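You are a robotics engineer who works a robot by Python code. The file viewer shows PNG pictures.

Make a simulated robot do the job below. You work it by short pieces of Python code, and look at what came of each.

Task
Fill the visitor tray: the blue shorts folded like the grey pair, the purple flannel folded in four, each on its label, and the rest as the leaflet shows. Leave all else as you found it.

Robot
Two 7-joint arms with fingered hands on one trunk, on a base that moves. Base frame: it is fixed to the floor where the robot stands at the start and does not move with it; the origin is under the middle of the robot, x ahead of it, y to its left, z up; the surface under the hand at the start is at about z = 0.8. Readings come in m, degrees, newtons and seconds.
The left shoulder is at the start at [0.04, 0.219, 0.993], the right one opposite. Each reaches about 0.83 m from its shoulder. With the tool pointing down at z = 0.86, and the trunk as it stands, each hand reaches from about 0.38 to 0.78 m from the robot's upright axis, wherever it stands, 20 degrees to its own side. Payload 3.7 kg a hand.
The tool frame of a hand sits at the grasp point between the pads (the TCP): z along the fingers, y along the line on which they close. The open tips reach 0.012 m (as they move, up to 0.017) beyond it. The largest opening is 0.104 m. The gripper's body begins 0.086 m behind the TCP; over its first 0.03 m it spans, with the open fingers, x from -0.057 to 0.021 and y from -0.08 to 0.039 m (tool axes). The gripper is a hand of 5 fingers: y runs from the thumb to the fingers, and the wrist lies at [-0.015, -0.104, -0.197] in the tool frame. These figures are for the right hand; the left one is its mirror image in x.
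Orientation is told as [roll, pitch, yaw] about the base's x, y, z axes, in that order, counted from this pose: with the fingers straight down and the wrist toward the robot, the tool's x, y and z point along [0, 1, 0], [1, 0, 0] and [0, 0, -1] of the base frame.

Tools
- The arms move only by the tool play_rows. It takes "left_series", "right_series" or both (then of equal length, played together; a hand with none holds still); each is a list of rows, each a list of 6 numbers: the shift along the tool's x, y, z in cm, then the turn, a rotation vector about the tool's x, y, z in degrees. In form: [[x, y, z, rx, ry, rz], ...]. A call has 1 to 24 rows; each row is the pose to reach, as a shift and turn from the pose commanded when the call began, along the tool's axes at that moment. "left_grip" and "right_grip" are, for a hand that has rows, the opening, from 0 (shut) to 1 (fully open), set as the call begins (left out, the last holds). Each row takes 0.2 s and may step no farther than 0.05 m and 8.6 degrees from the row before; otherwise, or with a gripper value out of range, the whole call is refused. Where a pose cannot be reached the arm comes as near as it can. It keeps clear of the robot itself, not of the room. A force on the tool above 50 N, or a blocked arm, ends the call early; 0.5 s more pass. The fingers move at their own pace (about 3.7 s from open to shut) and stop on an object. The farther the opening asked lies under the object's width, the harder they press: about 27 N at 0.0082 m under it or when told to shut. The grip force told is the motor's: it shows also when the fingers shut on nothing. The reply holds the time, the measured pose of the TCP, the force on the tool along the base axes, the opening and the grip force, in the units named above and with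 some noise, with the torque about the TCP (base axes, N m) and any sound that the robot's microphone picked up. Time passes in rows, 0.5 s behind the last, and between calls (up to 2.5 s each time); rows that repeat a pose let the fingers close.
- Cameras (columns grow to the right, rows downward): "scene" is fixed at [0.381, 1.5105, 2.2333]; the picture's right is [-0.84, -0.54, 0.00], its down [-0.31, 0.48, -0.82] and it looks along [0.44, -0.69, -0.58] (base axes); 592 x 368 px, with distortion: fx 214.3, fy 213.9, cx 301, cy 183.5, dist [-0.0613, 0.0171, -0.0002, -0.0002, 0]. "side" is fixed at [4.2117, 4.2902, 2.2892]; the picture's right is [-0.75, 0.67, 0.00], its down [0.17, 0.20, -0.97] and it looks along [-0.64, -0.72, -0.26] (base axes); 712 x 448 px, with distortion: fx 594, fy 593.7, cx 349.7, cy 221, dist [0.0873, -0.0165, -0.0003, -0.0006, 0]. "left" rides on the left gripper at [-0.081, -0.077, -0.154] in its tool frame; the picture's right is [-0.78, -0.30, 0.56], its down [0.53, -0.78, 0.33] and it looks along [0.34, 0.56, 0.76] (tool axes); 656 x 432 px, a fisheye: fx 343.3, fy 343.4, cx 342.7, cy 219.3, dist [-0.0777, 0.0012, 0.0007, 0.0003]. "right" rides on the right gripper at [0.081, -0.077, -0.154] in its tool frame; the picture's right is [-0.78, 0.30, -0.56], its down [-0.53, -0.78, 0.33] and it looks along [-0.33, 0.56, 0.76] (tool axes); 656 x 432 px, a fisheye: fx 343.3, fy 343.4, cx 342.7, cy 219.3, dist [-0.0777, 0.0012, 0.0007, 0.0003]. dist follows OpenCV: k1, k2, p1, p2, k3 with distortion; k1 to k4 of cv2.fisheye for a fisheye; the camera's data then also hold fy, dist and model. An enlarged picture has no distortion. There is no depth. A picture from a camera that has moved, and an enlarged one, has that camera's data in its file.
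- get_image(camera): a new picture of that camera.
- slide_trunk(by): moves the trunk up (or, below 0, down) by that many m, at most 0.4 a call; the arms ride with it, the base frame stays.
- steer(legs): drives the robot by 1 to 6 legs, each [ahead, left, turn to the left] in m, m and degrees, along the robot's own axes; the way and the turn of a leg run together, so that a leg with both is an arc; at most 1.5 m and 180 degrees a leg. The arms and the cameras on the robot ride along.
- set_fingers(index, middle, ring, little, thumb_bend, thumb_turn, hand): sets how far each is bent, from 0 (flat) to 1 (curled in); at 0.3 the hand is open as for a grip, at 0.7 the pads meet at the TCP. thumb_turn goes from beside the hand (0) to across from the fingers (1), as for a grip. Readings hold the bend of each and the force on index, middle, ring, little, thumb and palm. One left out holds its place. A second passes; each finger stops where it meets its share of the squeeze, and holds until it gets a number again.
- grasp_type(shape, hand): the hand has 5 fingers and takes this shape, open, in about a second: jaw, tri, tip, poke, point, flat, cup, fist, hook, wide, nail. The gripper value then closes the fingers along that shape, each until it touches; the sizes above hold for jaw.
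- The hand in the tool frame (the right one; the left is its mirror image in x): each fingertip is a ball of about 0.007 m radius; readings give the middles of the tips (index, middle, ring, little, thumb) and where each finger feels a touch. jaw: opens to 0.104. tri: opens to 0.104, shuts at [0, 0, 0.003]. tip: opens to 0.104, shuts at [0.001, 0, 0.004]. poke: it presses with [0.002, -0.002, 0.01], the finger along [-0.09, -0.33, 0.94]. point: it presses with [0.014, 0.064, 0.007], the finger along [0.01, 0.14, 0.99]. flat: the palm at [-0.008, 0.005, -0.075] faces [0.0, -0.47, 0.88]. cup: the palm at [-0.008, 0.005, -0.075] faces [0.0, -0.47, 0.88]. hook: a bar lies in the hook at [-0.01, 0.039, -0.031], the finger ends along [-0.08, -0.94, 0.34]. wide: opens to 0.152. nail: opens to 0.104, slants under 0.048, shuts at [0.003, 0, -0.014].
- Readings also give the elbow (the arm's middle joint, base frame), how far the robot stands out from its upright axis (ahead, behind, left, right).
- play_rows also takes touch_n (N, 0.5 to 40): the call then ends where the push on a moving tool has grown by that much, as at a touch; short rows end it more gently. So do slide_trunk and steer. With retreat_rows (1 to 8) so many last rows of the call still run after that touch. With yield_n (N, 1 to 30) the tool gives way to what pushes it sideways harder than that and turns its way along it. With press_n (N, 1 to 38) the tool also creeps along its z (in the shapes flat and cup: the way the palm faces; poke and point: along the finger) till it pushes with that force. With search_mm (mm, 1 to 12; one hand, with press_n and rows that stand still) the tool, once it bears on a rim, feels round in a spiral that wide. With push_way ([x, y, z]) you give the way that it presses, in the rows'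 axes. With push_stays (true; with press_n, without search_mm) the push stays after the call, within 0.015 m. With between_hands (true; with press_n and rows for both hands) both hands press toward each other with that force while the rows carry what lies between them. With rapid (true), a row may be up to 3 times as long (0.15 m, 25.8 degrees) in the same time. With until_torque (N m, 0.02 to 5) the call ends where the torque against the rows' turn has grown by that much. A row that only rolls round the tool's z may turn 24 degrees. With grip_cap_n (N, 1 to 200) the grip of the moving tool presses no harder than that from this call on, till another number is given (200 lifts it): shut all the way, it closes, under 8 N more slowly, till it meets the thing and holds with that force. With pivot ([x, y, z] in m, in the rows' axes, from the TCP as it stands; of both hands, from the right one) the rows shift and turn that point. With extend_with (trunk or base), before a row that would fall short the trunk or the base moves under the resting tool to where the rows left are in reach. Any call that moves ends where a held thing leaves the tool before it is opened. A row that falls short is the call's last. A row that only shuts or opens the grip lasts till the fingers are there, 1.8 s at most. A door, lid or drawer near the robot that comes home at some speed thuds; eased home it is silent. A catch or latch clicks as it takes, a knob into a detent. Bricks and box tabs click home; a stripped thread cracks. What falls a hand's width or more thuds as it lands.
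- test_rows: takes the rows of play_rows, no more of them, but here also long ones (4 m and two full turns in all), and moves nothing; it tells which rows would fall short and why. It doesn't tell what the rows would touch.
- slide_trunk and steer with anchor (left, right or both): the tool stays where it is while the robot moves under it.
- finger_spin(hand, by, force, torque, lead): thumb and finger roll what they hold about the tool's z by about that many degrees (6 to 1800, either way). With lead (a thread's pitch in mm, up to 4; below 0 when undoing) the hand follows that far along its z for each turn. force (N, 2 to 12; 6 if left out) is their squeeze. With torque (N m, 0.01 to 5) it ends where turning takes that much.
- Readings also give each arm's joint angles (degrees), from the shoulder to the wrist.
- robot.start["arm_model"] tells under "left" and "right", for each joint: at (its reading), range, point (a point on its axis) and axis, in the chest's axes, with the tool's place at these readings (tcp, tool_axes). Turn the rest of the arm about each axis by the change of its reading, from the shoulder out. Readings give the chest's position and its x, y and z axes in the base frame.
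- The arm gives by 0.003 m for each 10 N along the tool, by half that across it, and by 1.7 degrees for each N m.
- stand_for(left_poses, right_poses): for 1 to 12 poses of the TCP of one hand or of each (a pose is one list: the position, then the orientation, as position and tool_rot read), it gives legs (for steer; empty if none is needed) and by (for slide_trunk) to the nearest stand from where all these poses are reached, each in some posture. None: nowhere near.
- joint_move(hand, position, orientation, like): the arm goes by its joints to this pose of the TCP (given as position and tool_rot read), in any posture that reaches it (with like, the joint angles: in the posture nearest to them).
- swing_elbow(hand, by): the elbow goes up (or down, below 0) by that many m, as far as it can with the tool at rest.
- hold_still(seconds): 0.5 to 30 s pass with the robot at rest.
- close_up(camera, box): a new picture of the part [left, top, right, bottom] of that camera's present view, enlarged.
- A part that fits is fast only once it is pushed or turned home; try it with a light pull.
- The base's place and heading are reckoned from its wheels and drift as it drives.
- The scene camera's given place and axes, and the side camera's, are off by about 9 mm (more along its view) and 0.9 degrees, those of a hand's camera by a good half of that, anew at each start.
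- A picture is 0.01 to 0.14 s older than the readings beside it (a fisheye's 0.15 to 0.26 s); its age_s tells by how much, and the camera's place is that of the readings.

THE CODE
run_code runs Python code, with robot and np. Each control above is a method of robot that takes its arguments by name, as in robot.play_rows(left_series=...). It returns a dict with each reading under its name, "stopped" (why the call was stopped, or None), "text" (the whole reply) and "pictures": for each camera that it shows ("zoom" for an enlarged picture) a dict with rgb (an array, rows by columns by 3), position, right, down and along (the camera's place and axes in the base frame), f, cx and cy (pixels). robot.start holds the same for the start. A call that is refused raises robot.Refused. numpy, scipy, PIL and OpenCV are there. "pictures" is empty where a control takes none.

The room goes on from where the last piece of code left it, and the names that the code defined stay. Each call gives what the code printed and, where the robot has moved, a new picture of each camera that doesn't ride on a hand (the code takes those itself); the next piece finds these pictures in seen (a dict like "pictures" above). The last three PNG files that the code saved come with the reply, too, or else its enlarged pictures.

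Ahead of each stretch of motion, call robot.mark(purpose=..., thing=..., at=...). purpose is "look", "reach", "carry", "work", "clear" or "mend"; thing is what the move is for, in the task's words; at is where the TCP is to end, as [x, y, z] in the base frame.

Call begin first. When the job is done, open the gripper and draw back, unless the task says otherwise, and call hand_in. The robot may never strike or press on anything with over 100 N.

Request:
begin()

```text
The code runs in /workdir/runs/start0.
time: 0.0
left_position: [0.3088, 0.4733, 1.0234]
left_tool_rot: [-0.2, -0.1, 0.5]
left_wrist_force: [0.0, 0.0, 0.0]
left_torque: [0.0, 0.0, 0.0]
left_finger_gap: 0.1037
left_gripper_force: 0.0
left_shape: jaw
left_bend: [0.3, 0.3, 0.3, 0.3, 0.3, 0.97]
left_finger forces: [0.0, 0.0, 0.1, 0.1, 0.0, 0.0]
left_fingertips: [[-0.006, 0.0577, 0.0029], [0.0118, 0.0592, 0.0048], [0.0279, 0.0599, 0.0], [0.0426, 0.0569, -0.0197], [0.0003, -0.0582, 0.0022]]
left_joint angles: [56.2, 113.6, -22.3, 108.8, 110.4, -81.6, 9.4]
left_elbow: [-0.0489, 0.513, 1.0749]
right_position: [0.5066, -0.2137, 0.9629]
right_tool_rot: [-0.1, 0.3, -0.1]
right_wrist_force: [0.0, 0.0, 0.0]
right_torque: [0.0, 0.0, 0.0]
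right_finger_gap: 0.1037
right_gripper_force: 0.1
right_shape: jaw
right_bend: [0.3, 0.3, 0.3, 0.3, 0.3, 0.97]
right_finger forces: [0.0, 0.0, 0.0, 0.0, 0.0, 0.0]
right_fingertips: [[0.0065, 0.058, 0.003], [-0.0118, 0.0588, 0.0035], [-0.0281, 0.059, 0.0004], [-0.0429, 0.0572, -0.0195], [0.0, -0.0588, 0.0025]]
right_joint angles: [93.5, 48.0, -61.6, 105.8, -110.3, 98.0, -129.0]
right_elbow: [0.2641, -0.443, 1.0159]
trunk travel left (down, up): [-0.23, 0.241]
robot x, y, heading: [0.0005, 0.002, 0.3]
stands out: [0.58, 0.43, 0.58, 0.52]
chest position: [0.0002, 0.0008, 0.9926]
chest axes: [[1.0, 0.0, -0.0001], [0.0, 1.0, -0.0009], [0.0001, 0.0009, 1.0]]
at 0 s; pictures: scene, side
```

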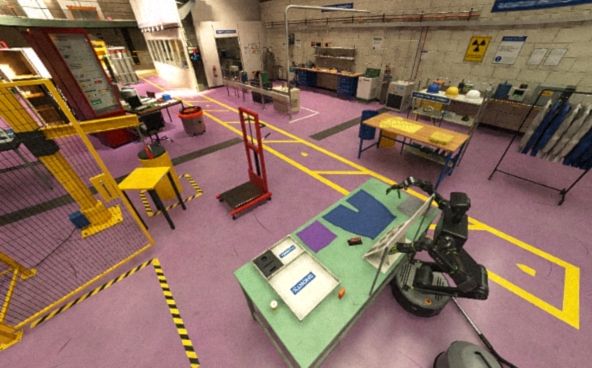

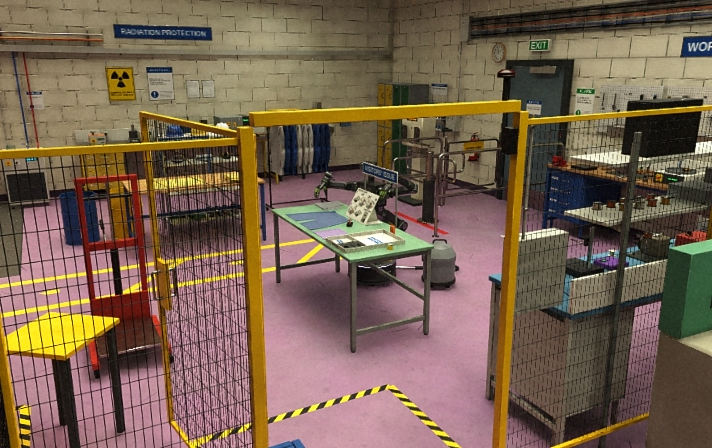

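```python
from PIL import Image
import cv2
def save(p,name,scale=1):
    a=p['rgb'] if isinstance(p,dict) else p
    im=Image.fromarray(np.asarray(a).astype(np.uint8))
    if scale!=1: im=im.resize((int(im.width*scale),int(im.height*scale)),Image.LANCZOS)
    im.save(name)
r=robot.close_up(camera='scene',box=[230,165,450,335]); z1=r['pictures']['zoom']; save(z1,'a.png')
print({k:v for k,v in z1.items() if k!='rgb'}, z1['rgb'].shape)
r=robot.close_up(camera='side',box=[265,155,440,275]); z2=r['pictures']['zoom']; save(z2,'b.png')
print({k:v for k,v in z2.items() if k!='rgb'})
print(robot.start.keys())
print(robot.start['arm_model'])
```

```text
{'position': array([0.381 , 1.5105, 2.2333]), 'right': array([-0.8399, -0.5427,  0.    ]), 'down': array([-0.3132,  0.4847, -0.8167]), 'along': array([ 0.4433, -0.686 , -0.577 ]), 'f': 448.7, 'cx': 209.0, 'cy': 39.7, 'age_s': 0.066} (373, 592, 3)
{'position': array([4.2117, 4.2902, 2.2892]), 'right': array([-0.7455,  0.6665,  0.    ]), 'down': array([ 0.1746,  0.1953, -0.9651]), 'along': array([-0.6432, -0.7195, -0.2619]), 'f': 2224.6, 'cx': 345.4, 'cy': 246.8, 'age_s': 0.104}
dict_keys(['stopped', 'text', 'time', 'left_position', 'left_tool_rot', 'left_wrist_force', 'left_torque', 'left_finger_gap', 'left_gripper_force', 'left_shape', 'left_bend', 'left_finger forces', 'left_fingertips', 'left_joint angles', 'left_elbow', 'right_position', 'right_tool_rot', 'right_wrist_force', 'right_torque', 'right_finger_gap', 'right_gripper_force', 'right_shape', 'right_bend', 'right_finger forces', 'right_fingertips', 'right_joint angles', 'right_elbow', 'trunk travel left (down, up)', 'robot x, y, heading', 'stands out', 'chest position', 'chest axes', 'pictures', 'arm_model'])
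{'left': {'at': [56.24, 113.57, -22.33, 108.85, 110.42, -81.59, 9.39], 'range': [[-66.0, 170.0], [-23.0, 147.0], [-147.0, 147.0], [2.0, 144.0], [-164.0, 164.0], [-115.0, 115.0], [-172.0, 172.0]], 'point': [[0.0399, 0.1497, 0.0007], [0.0399, 0.2182, 0.0008], [0.0083, 0.3054, 0.022], [-0.0495, 0.5119, 0.083], [0.0307, 0.516, 0.1353], [0.2035, 0.4855, 0.2294], [0.2367, 0.4858, 0.1856]], 'axis': [[0.0, -1.0, -0.0009], [0.5557, -0.0007, 0.8314], [0.3325, -0.9164, -0.223], [0.4938, 0.3706, -0.7867], [-0.8679, 0.1528, -0.4727], [-0.1207, -0.9879, -0.0976], [-0.6037, -0.005, 0.7972]], 'slides': [False, False, False, False, False, False, False], 'tcp': [0.3086, 0.4714, 0.0324], 'tool_axes': [[-0.0094, 1.0, -0.0009], [1.0, 0.0094, 0.0024], [0.0024, -0.0008, -1.0]]}, 'right': {'at': [93.45, 48.01, -61.64, 105.82, -110.31, 97.98, -129.01], 'range': [[-66.0, 170.0], [-23.0, 147.0], [-147.0, 147.0], [2.0, 144.0], [-164.0, 164.0], [-115.0, 115.0], [-172.0, 172.0]], 'point': [[0.0399, -0.1515, 0.0005], [0.0399, -0.22, 0.0004], [0.1035, -0.2908, 0.0042], [0.2642, -0.4441, 0.0233], [0.3197, -0.3831, 0.0722], [0.403, -0.2301, 0.1685], [0.4359, -0.2302, 0.1244]], 'axis': [[0.0, -1.0, -0.0009], [0.0603, 0.0009, -0.9982], [0.6677, -0.7434, 0.0397], [-0.4055, -0.3185, 0.8568], [0.4186, 0.7686, 0.4838], [-0.6213, 0.6309, -0.4647], [0.5979, -0.0016, -0.8016]], 'slides': [False, False, False, False, False, False, False], 'tcp': [0.5065, -0.2154, -0.0293], 'tool_axes': [[0.0025, 1.0, -0.0001], [1.0, -0.0025, -0.0049], [-0.0049, -0.0001, -1.0]]}}
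at 0 s; pictures: a.png, b.png
```

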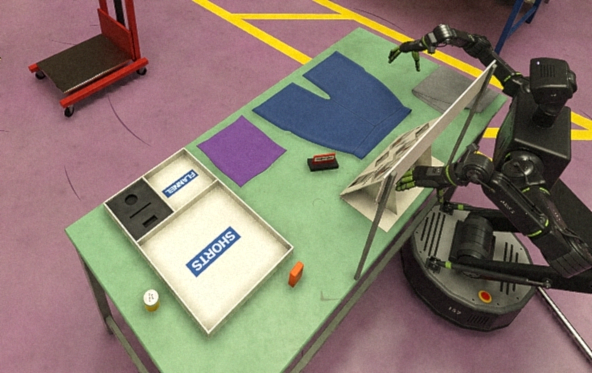

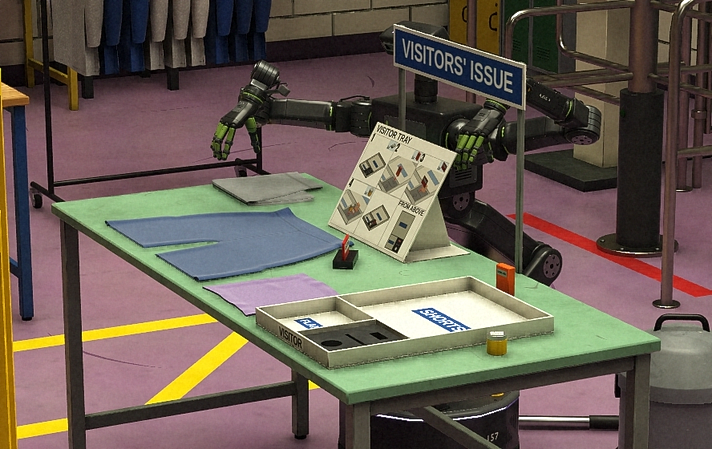

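```python
r=robot.close_up(camera='side',box=[340,181,388,223]); z=r['pictures']['zoom']; save(z,'a.png',2); print(z['rgb'].shape)
r=robot.close_up(camera='side',box=[312,190,352,215]); z=r['pictures']['zoom']; save(z,'b.png',1.5)
r=robot.close_up(camera='side',box=[325,210,405,255]); z=r['pictures']['zoom']; save(z,'c.png',1.5)
```

```text
(449, 712, 3)
at 0 s; pictures: a.png, b.png, c.png
```

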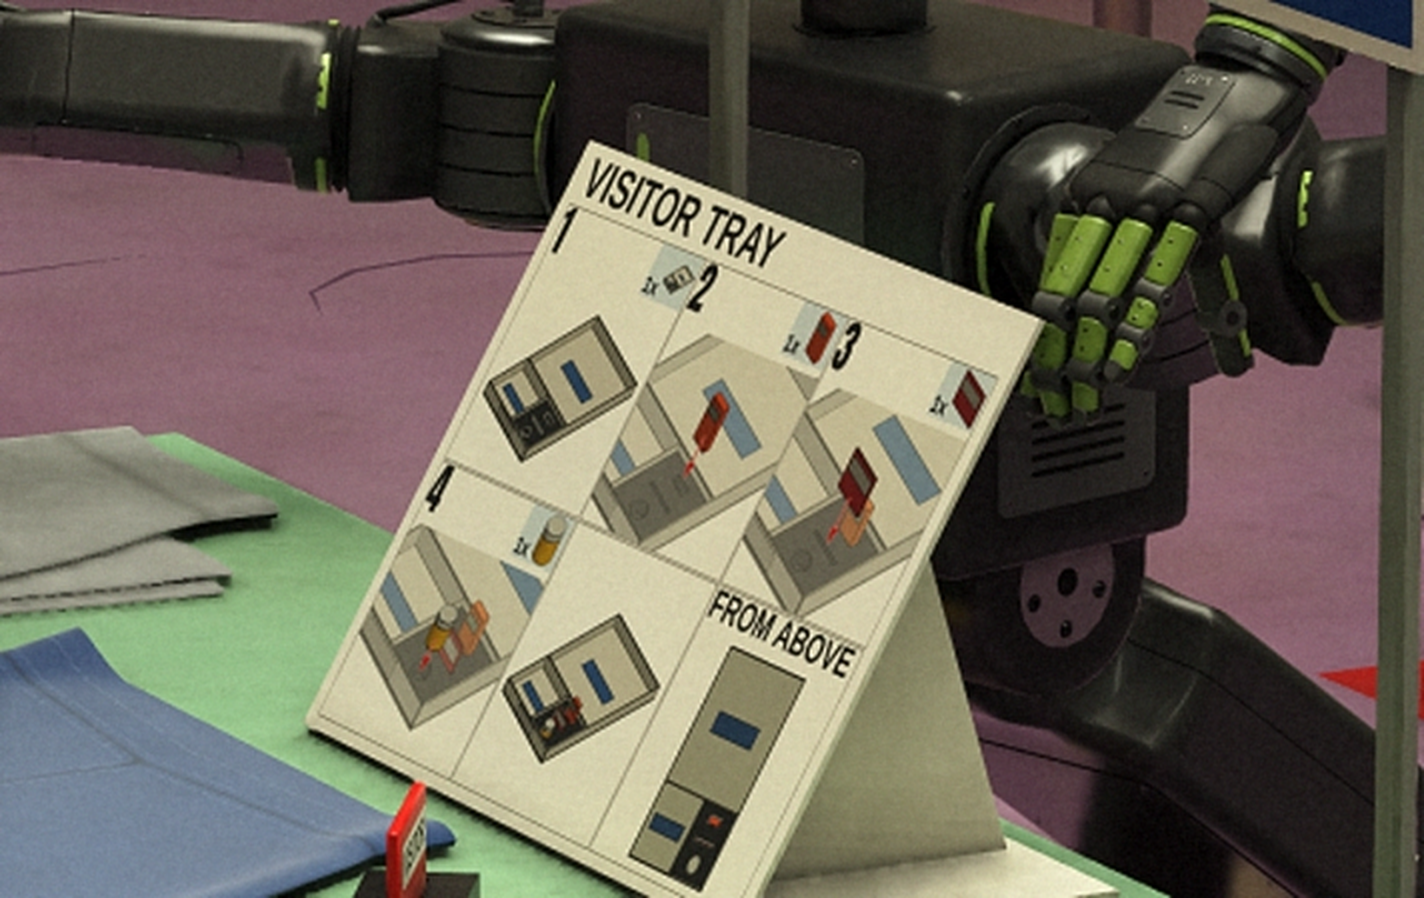

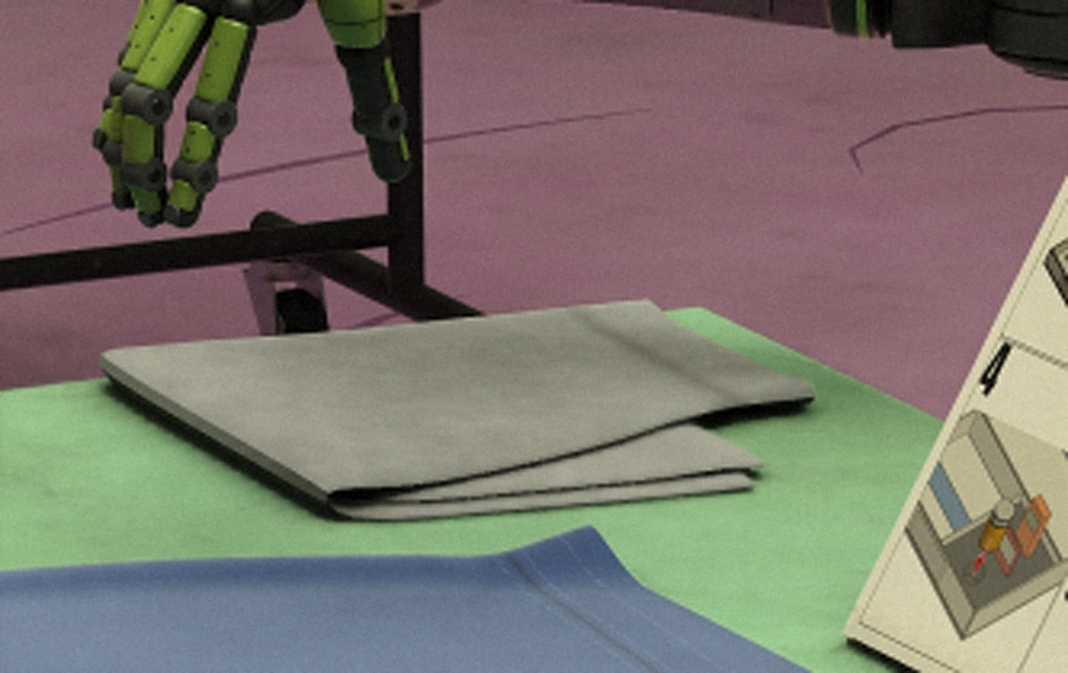

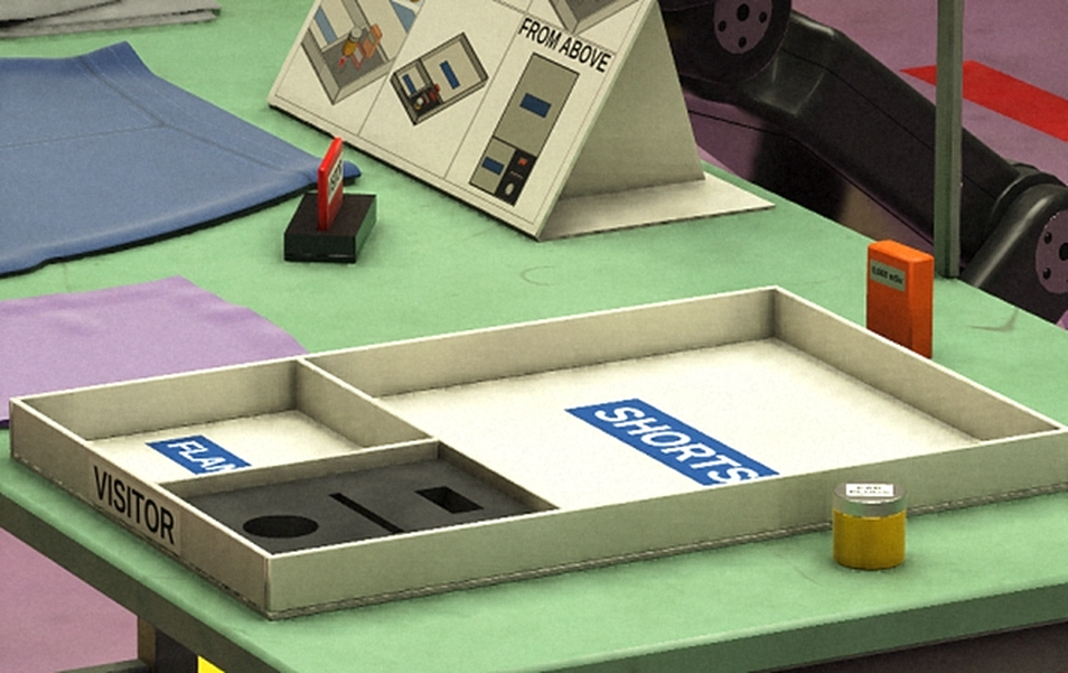

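```python
def zoom(cam,box,n=6):
    acc=None
    for i in range(n):
        z=robot.close_up(camera=cam,box=box)['pictures']['zoom']
        acc=z['rgb'].astype(float) if acc is None else acc+z['rgb']
    z=dict(z); z['rgb']=acc/n
    return z
zl=zoom('side',[340,186,386,220],8)
print({k:v for k,v in zl.items() if k!='rgb'})
a=zl['rgb']
save(a,'full.png',2)
```

```text
{'position': array([4.2117, 4.2902, 2.2892]), 'right': array([-0.7455,  0.6665,  0.    ]), 'down': array([ 0.1746,  0.1953, -0.9651]), 'along': array([-0.6432, -0.7195, -0.2619]), 'f': 7833.4, 'cx': 180.6, 'cy': 461.6, 'age_s': 0.104}
at 0 s; pictures: full.png
```

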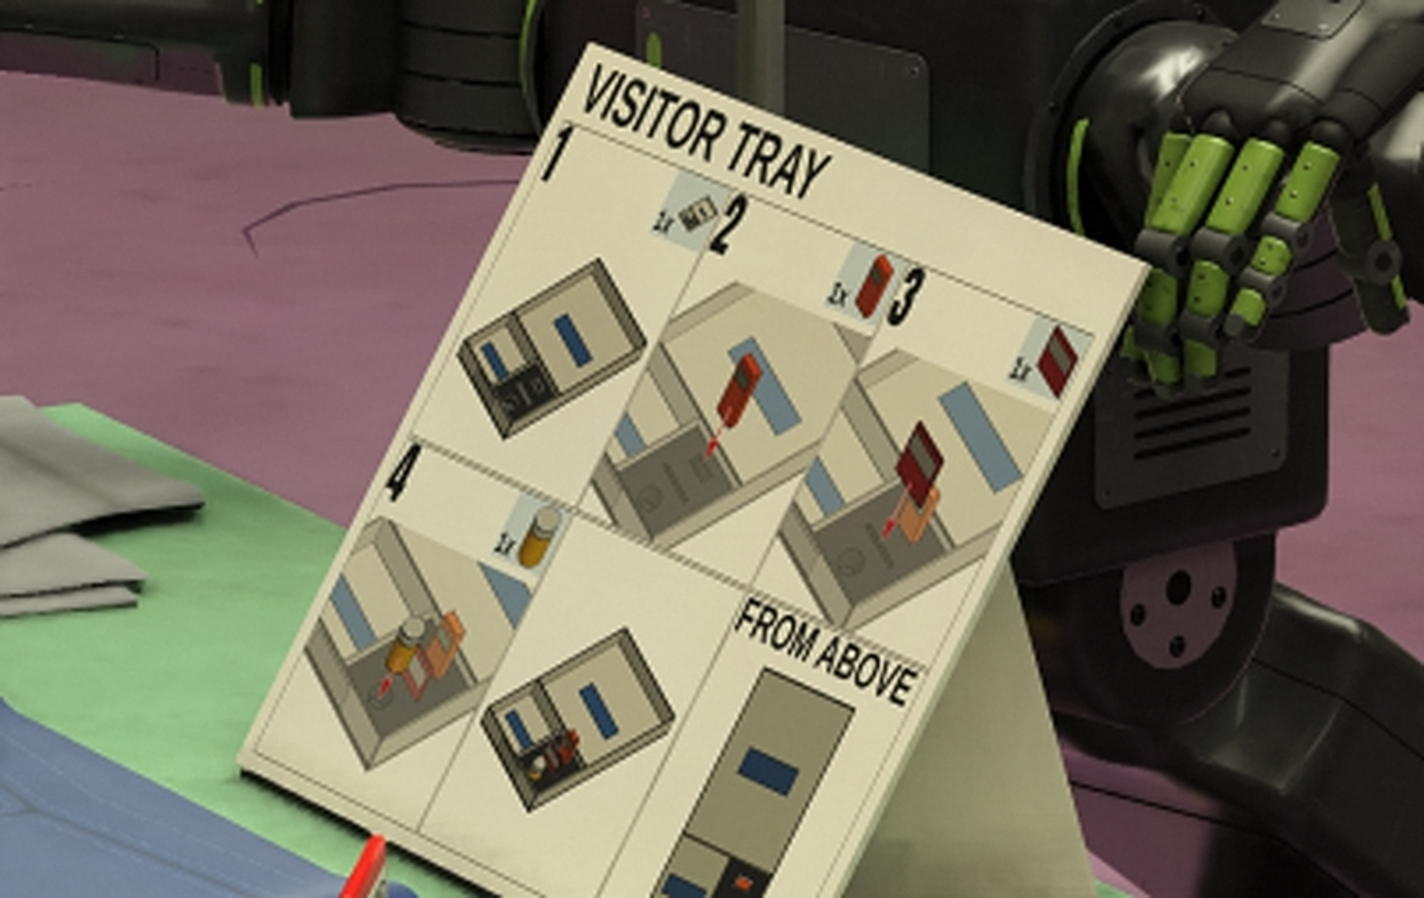

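```python
def proj(p,P):
    P=np.asarray(P,float); d=P-p['position']
    x=d@p['right'];y=d@p['down'];z=d@p['along']
    return np.stack([p['f']*x/z+p['cx'],p.get('fy',p['f'])*y/z+p['cy']],-1)
def ray(p,u,v):
    d=p['along']+p['right']*(u-p['cx'])/p['f']+p['down']*(v-p['cy'])/p.get('fy',p['f'])
    return d/np.linalg.norm(d)
def hit(p,u,v,z=0.8):
    d=ray(p,u,v); t=(z-p['position'][2])/d[2]; return p['position']+t*d
def tri(obs):
    A=np.zeros((3,3));b=np.zeros(3)
    for p,u,v in obs:
        d=ray(p,u,v);M=np.eye(3)-np.outer(d,d);A+=M;b+=M@p['position']
    X=np.linalg.solve(A,b)
    return X,[np.linalg.norm(np.cross(X-p['position'],ray(p,u,v))) for p,u,v in obs]
tiles=[]
for bx in [[230,250,310,300],[270,270,350,320],[255,225,335,275],[300,220,380,270],[300,190,380,240],[340,170,420,220],[350,205,430,255],[265,290,345,340]]:
    tiles.append(zoom('scene',bx,4))
def ortho(ps,xr,yr,z=0.8,res=0.001,grid=0.1,pj=None):
    pj=pj or proj
    xs=np.arange(xr[1],xr[0],-res); ys=np.arange(yr[1],yr[0],-res)
    X,Y=np.meshgrid(xs,ys,indexing='ij'); P=np.stack([X,Y,np.full_like(X,z)],-1)
    out=np.zeros(X.shape+(3,));W=np.zeros(X.shape)
    for p in ps:
        uv=pj(p,P).astype(np.float32); h,w=p['rgb'].shape[:2]
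        m=np.clip(np.minimum(np.minimum(uv[...,0],w-1-uv[...,0]),np.minimum(uv[...,1],h-1-uv[...,1])),0,30)*p.get('w',1)
        out+=cv2.remap(p['rgb'].astype(np.float32),uv[...,0],uv[...,1],cv2.INTER_CUBIC)*m[...,None];W+=m
    out=np.clip(out/np.maximum(W,1e-6)[...,None],0,255).astype(np.uint8).copy()
    if grid:
        ov=out.copy()
        for x in np.arange(np.ceil(xr[0]/grid)*grid,xr[1],grid):
            r=int(round((xr[1]-x)/res)); cv2.line(ov,(0,r),(out.shape[1],r),(255,255,255),1); cv2.putText(out,'%.2f'%x,(2,r-2),0,0.45,(255,255,0),1);cv2.putText(ov,'%.2f'%x,(2,r-2),0,0.45,(255,255,0),1)
        for y in np.arange(np.ceil(yr[0]/grid)*grid,yr[1],grid):
            c=int(round((yr[1]-y)/res)); cv2.line(ov,(c,0),(c,out.shape[0]),(255,255,255),1); cv2.putText(out,'%.2f'%y,(c+2,12),0,0.45,(255,255,0),1);cv2.putText(ov,'%.2f'%y,(c+2,12),0,0.45,(255,255,0),1)
        out=cv2.addWeighted(out,0.7,ov,0.3,0)
    return out
z1['w']=0.01
o=ortho(tiles+[z1],[0.2,1.3],[-0.7,1.4],res=0.0013)
save(o,'a.png')
```

```text
at 0 s; pictures: a.png
```

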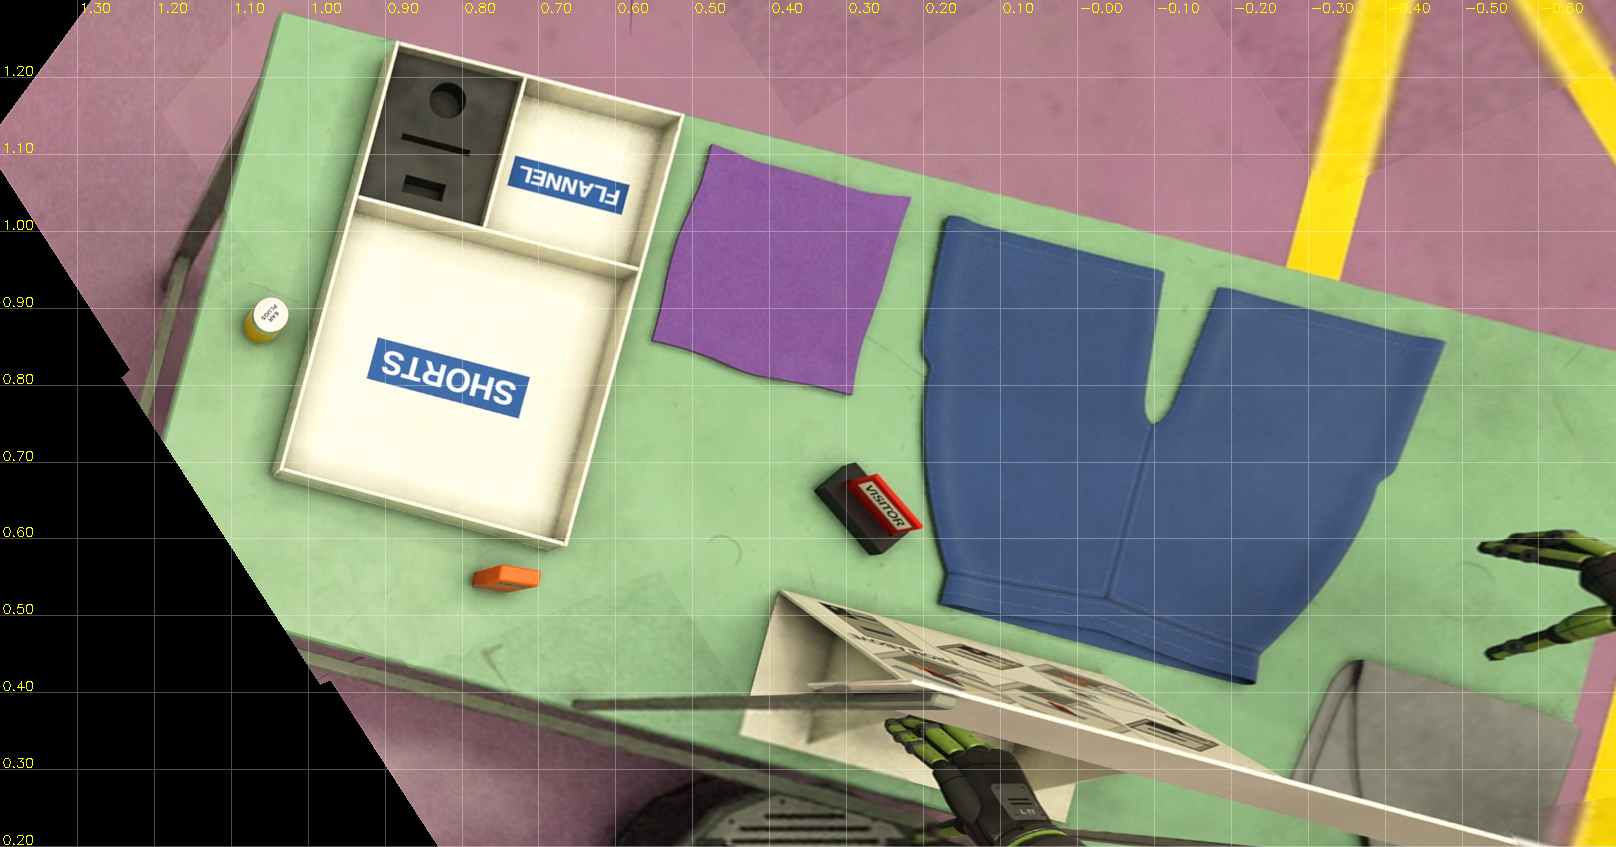

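```python
ft=[]
for x0 in [0,130,260,392]:
    for y0 in [60,150,243]:
        ft.append(zoom('scene',[x0,y0,x0+200,y0+125],2))
o=ortho(ft,[-1.5,3.2],[-3,2.5],z=0.0,res=0.004,grid=0.5)
save(o,'a.png')
z1['w']=0.01
o=ortho(tiles+[z1],[-0.2,1.3],[-1.0,0.6],res=0.0013)
save(o,'b.png')
save(zoom('scene',[330,130,592,368],2),'c.png',2)
```

```text
at 0 s; pictures: a.png, b.png, c.png
```

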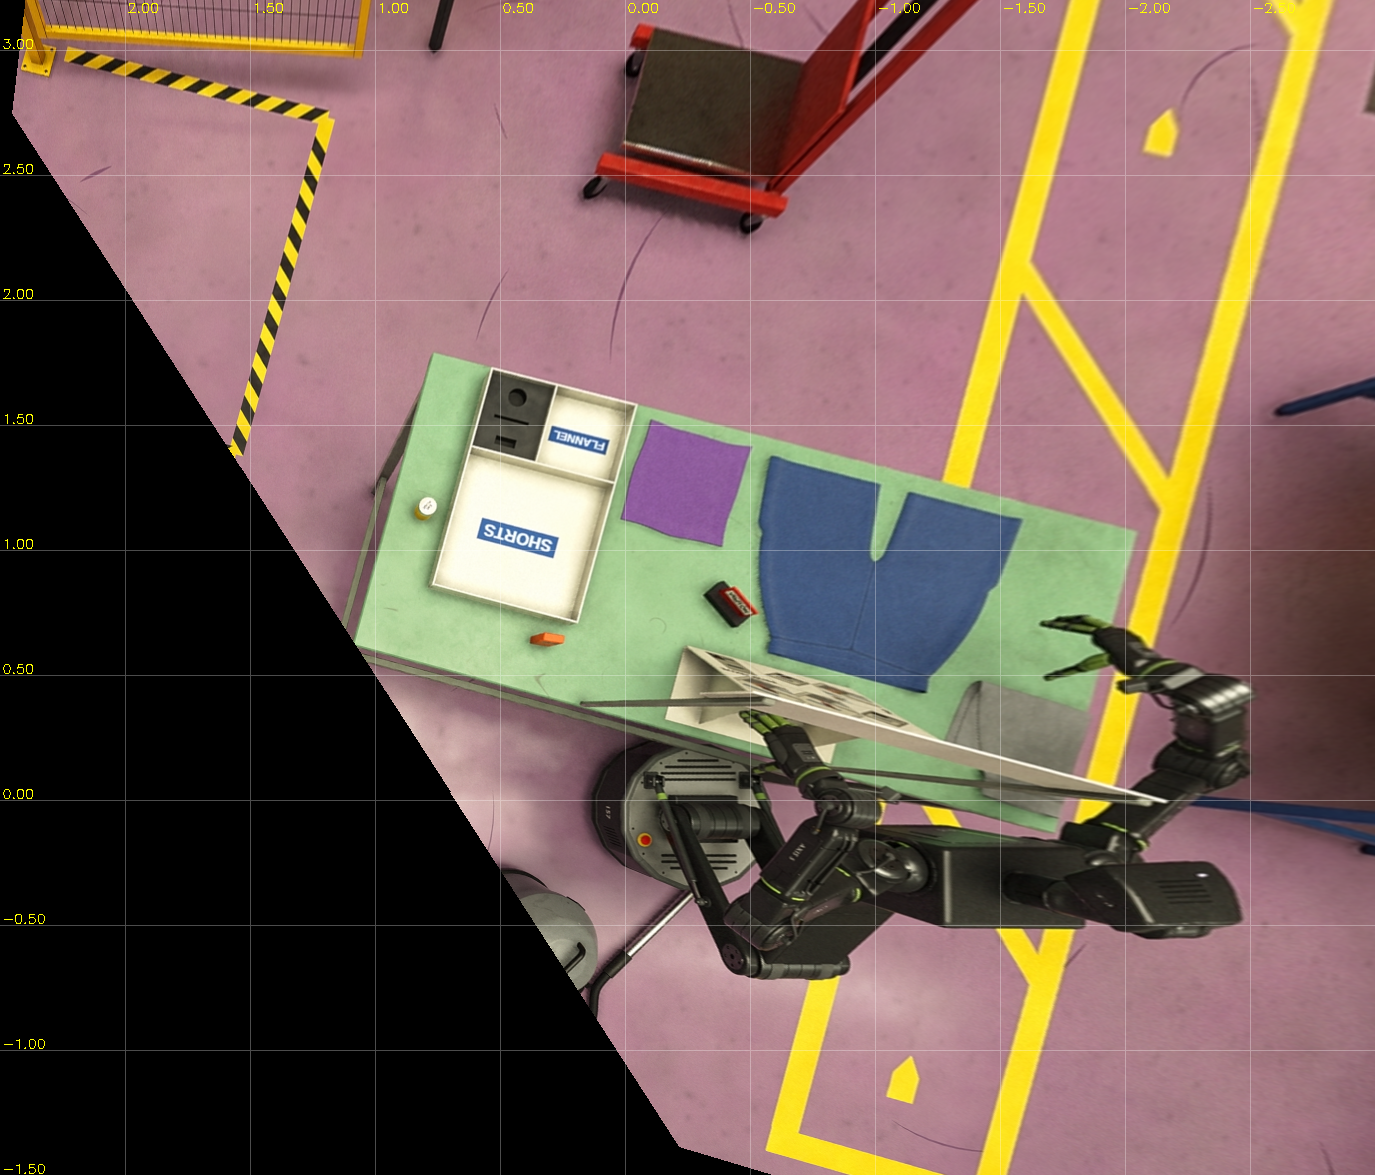

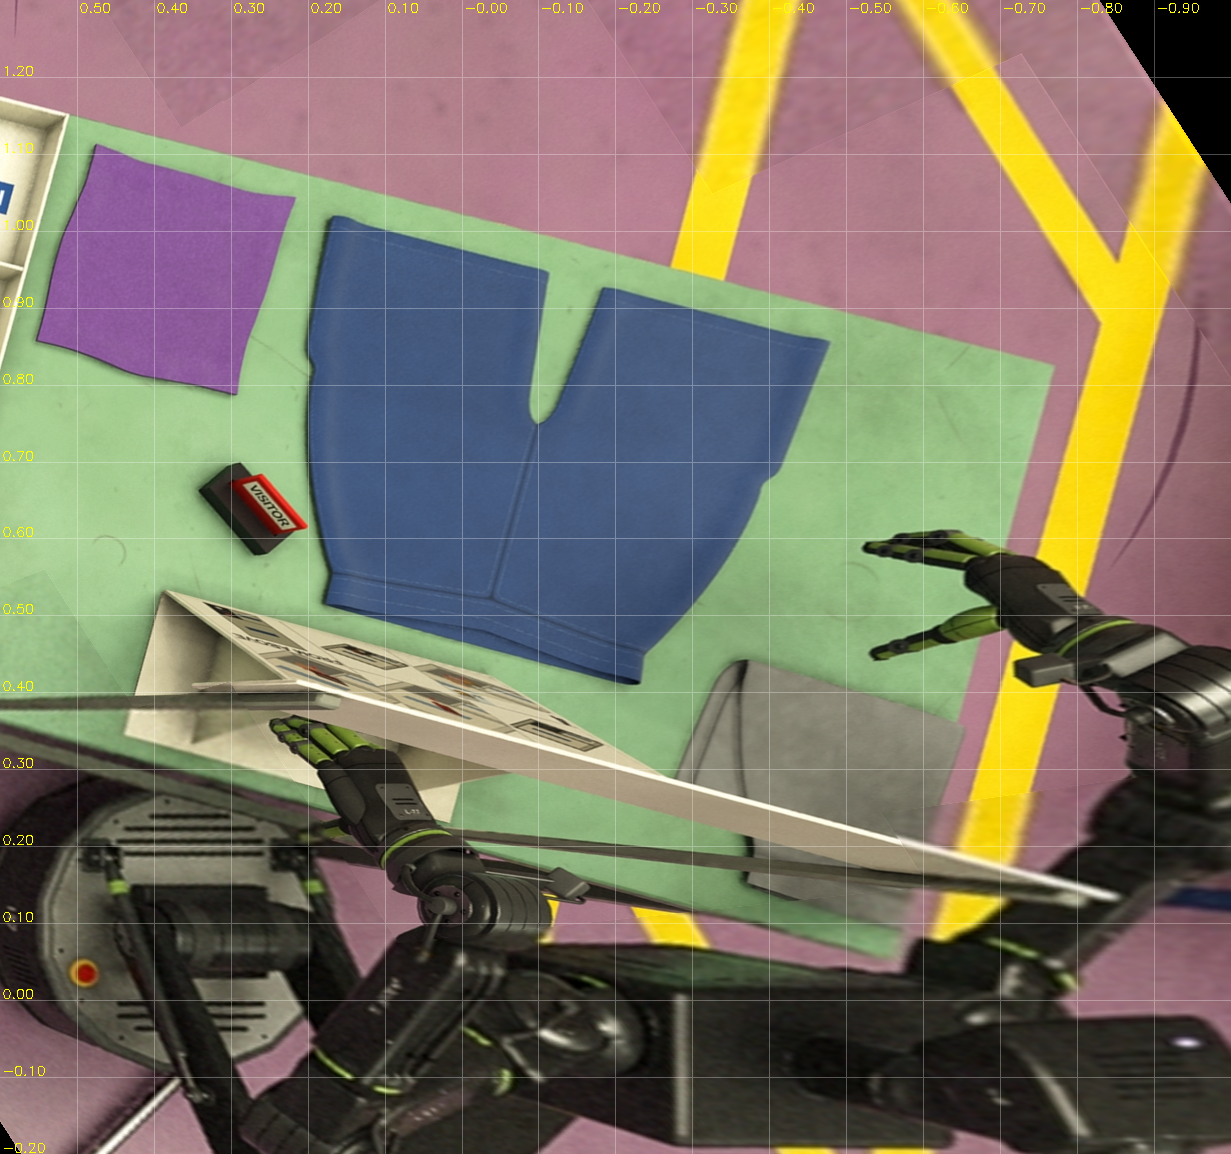

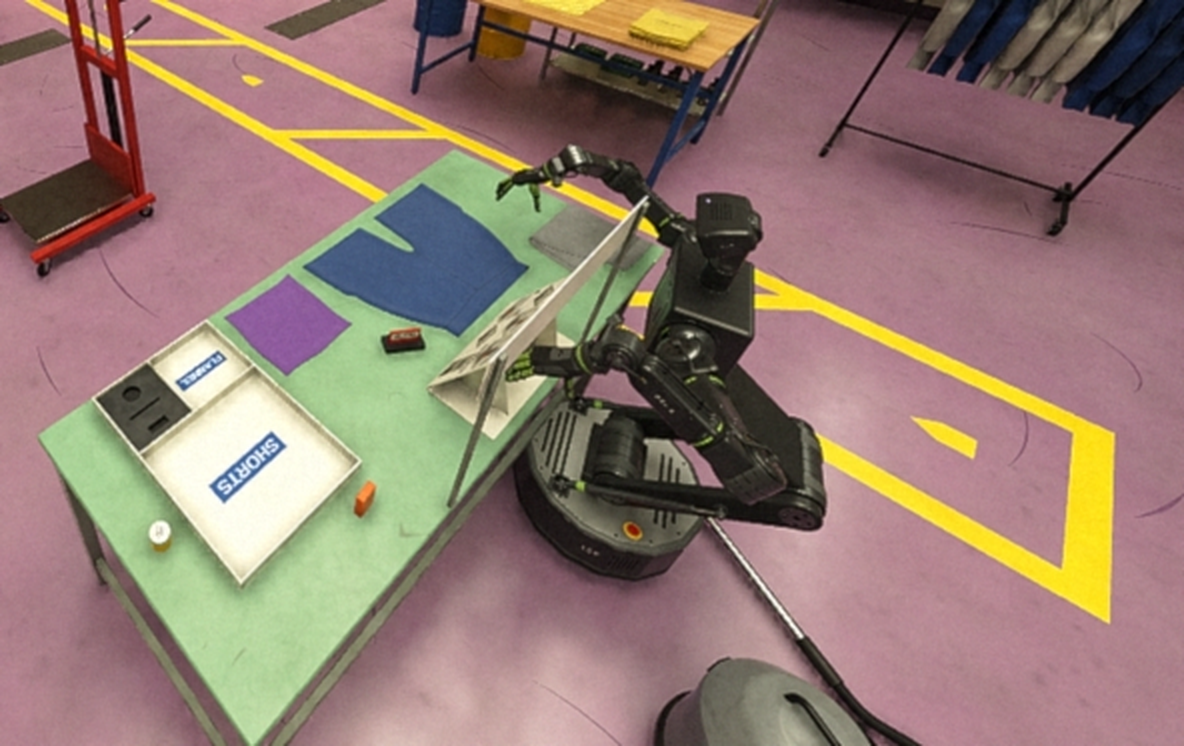

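```python
save(zoom('side',[340,230,480,320],3),'a.png',2)
save(zoom('scene',[380,255,560,368],3),'b.png',2)
l=robot.get_image(camera='left')['pictures']['left']; r_=robot.get_image(camera='right')['pictures']['right']
save(np.concatenate([l['rgb'],r_['rgb']],1),'c.png',1.3)
print({k:v for k,v in l.items() if k!='rgb'})
```

```text
{'position': array([0.2328, 0.3936, 1.1779]), 'right': array([-0.2893, -0.7805, -0.5542]), 'down': array([-0.7811,  0.5271, -0.3346]), 'along': array([ 0.5533,  0.336 , -0.7622]), 'f': 343.3, 'cx': 342.7, 'cy': 219.3, 'fy': 343.4, 'dist': array([-0.0777,  0.0012,  0.0007,  0.0003]), 'model': 'fisheye', 'age_s': 0.206}
at 0 s; pictures: a.png, b.png, c.png
```

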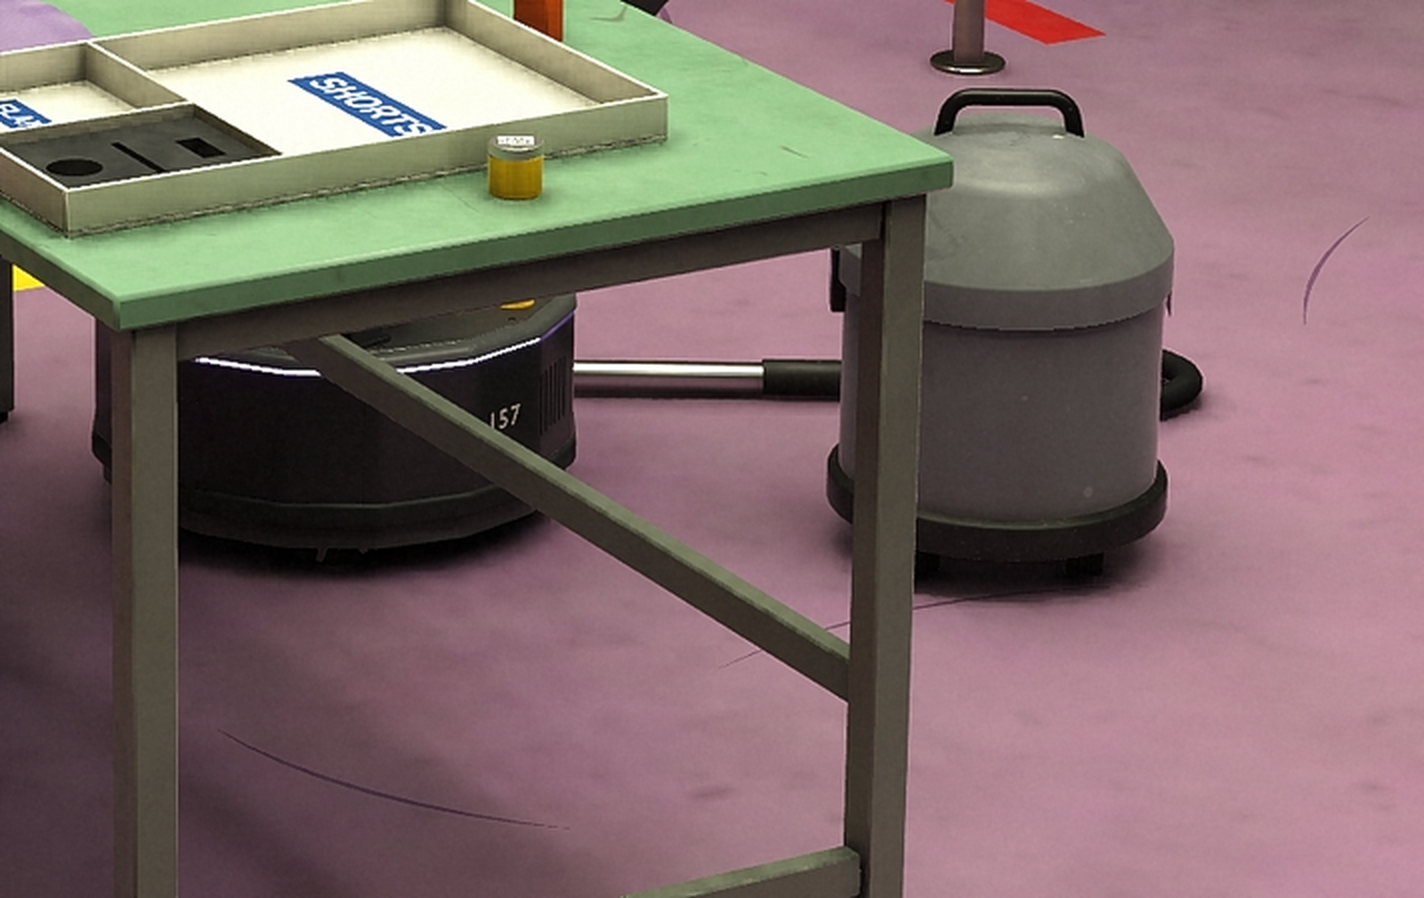

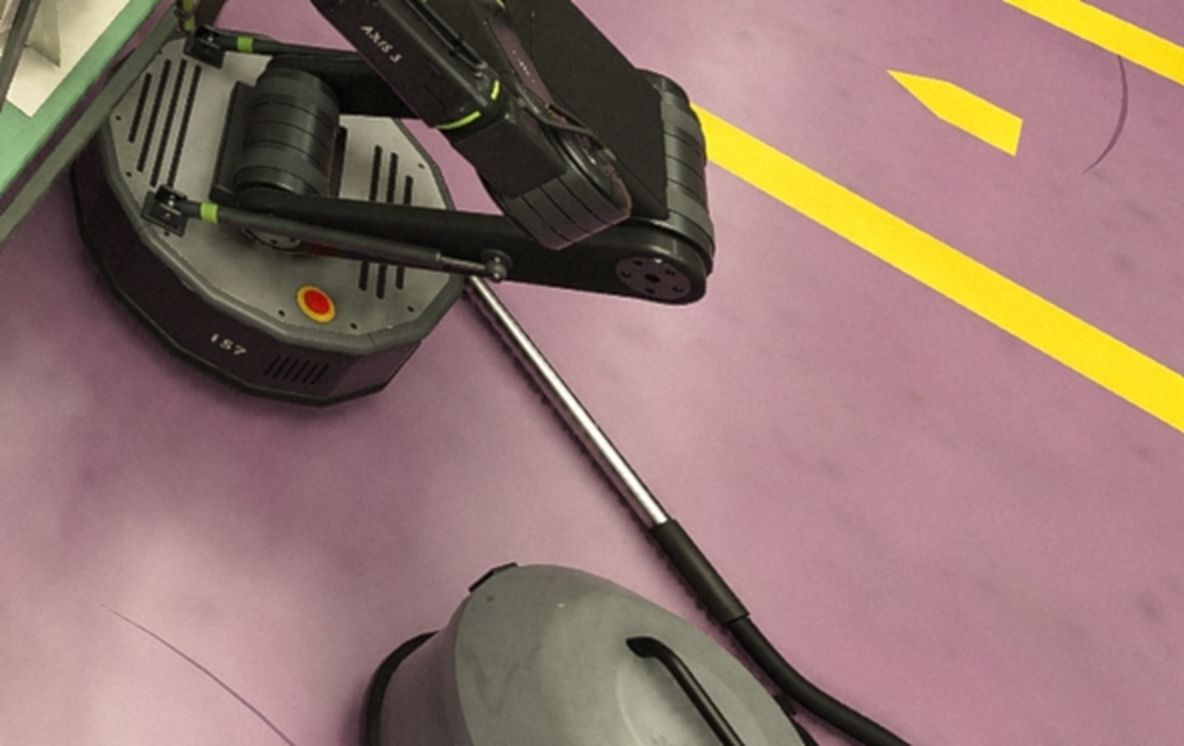

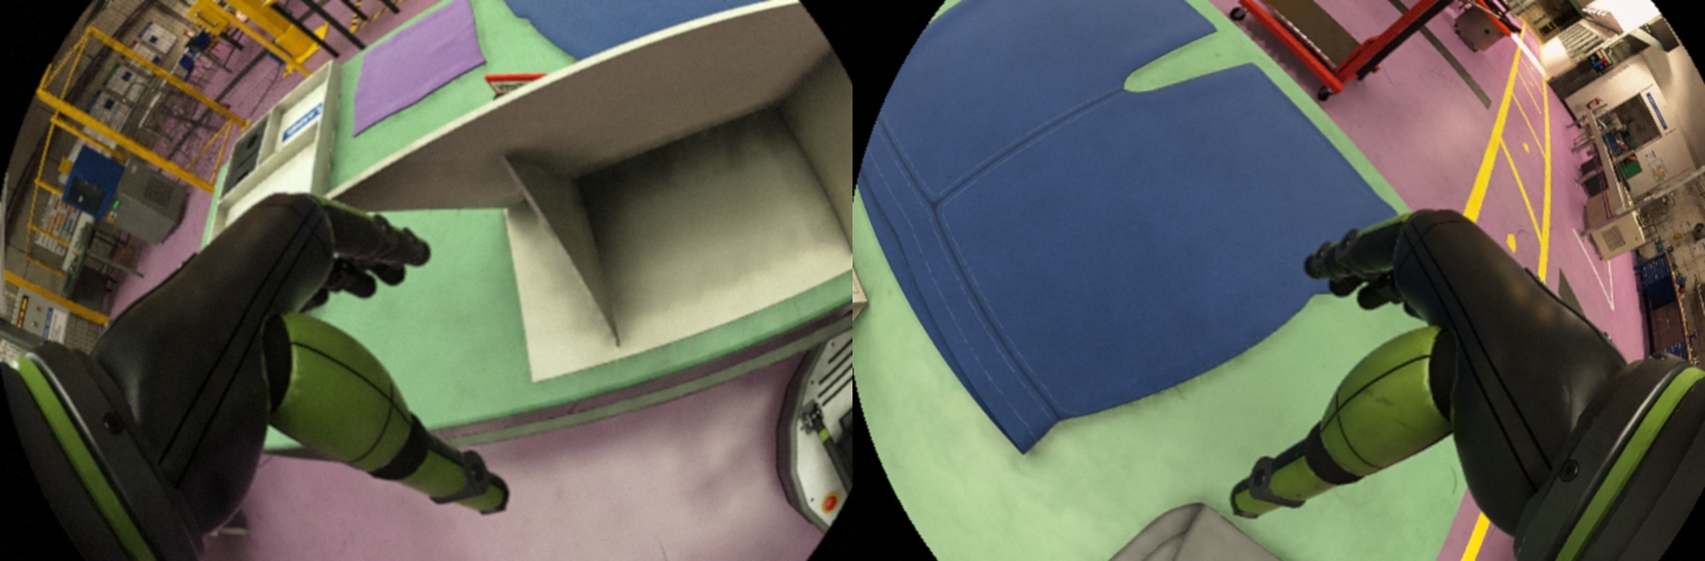

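```python
from scipy.spatial.transform import Rotation as Rot
R0=np.array([[0,1,0],[1,0,0],[0,0,-1.]]).T
def rpy2R(rpy): return Rot.from_euler('xyz',rpy,degrees=True).as_matrix()@R0
def R2rpy(R): return Rot.from_matrix(R@R0.T).as_euler('xyz',degrees=True)
def tips(s,h): return np.array(s[h+'_position'])+np.array(s[h+'_fingertips'])@rpy2R(s[h+'_tool_rot']).T
def fproj(p,P):
    P=np.asarray(P,float); d=P-p['position']
    x=d@p['right'];y=d@p['down'];z=d@p['along']
    r=np.hypot(x,y)+1e-12; th=np.arctan2(r,z); k=p['dist']
    th=np.minimum(th,1.9)
    td=th*(1+k[0]*th**2+k[1]*th**4+k[2]*th**6+k[3]*th**8)
    return np.stack([p['f']*td*x/r+p['cx'],p['fy']*td*y/r+p['cy']],-1)
_proj=proj;_ray=ray
def proj(p,P):
    if p.get('model')=='fisheye': return fproj(p,P)
    if 'dist' in p:
        P=np.asarray(P,float); d=P-p['position']
        z=d@p['along'];x=d@p['right']/z;y=d@p['down']/z;k=p['dist'];r2=x*x+y*y
        s=1+k[0]*r2+k[1]*r2*r2+k[4]*r2**3
        return np.stack([p['f']*(x*s+2*k[2]*x*y+k[3]*(r2+2*x*x))+p['cx'],p['fy']*(y*s+k[2]*(r2+2*y*y)+2*k[3]*x*y)+p['cy']],-1)
    return _proj(p,P)
def ray(p,u,v):
    if p.get('model')=='fisheye':
        a=(u-p['cx'])/p['f'];b=(v-p['cy'])/p['fy'];td=np.hypot(a,b)+1e-12;th=td;k=p['dist']
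        for i in range(30): th=td/(1+k[0]*th**2+k[1]*th**4+k[2]*th**6+k[3]*th**8)
        return p['along']*np.cos(th)+np.sin(th)*(p['right']*a+p['down']*b)/td
    return _ray(p,u,v)
def mark_pts(p,pts,scale=2,col=(255,0,255),img=None):
    im=cv2.resize(np.asarray(p['rgb']).astype(np.uint8),None,fx=scale,fy=scale,interpolation=cv2.INTER_CUBIC) if img is None else img
    for i,uv in enumerate(proj(p,np.array(pts))):
        c=tuple(int(round((t+0.5)*scale-0.5)) for t in uv); cv2.circle(im,c,3,col,1); cv2.putText(im,str(i),(c[0]+4,c[1]-4),0,0.4,col,1)
    return im
s=robot.start
T=np.concatenate([tips(s,'left'),tips(s,'right')])
za=zoom('scene',[370,170,470,270],4); zb=zoom('side',[305,160,395,215],4)
save(mark_pts(za,T,2.5),'a.png');save(mark_pts(zb,T,2),'b.png')
l0=l;r0=r_
save(np.concatenate([mark_pts(l,T[:5],1.3),mark_pts(r_,T[5:],1.3)],1),'c.png')
print(T)
```

```text
[[ 0.36655519  0.46779371  1.02062167]
 [ 0.36790328  0.48559941  1.01866217]
 [ 0.36845433  0.50172149  1.02340716]
 [ 0.36529128  0.51646312  1.04305046]
 [ 0.2506036   0.47308446  1.02109739]
 [ 0.56459468 -0.20730646  0.95958502]
 [ 0.56536028 -0.22560866  0.95911277]
 [ 0.56554822 -0.24190358  0.96224013]
 [ 0.56382681 -0.25666585  0.98217508]
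 [ 0.4477878  -0.21360172  0.96070791]]
at 0 s; pictures: a.png, b.png, c.png
```

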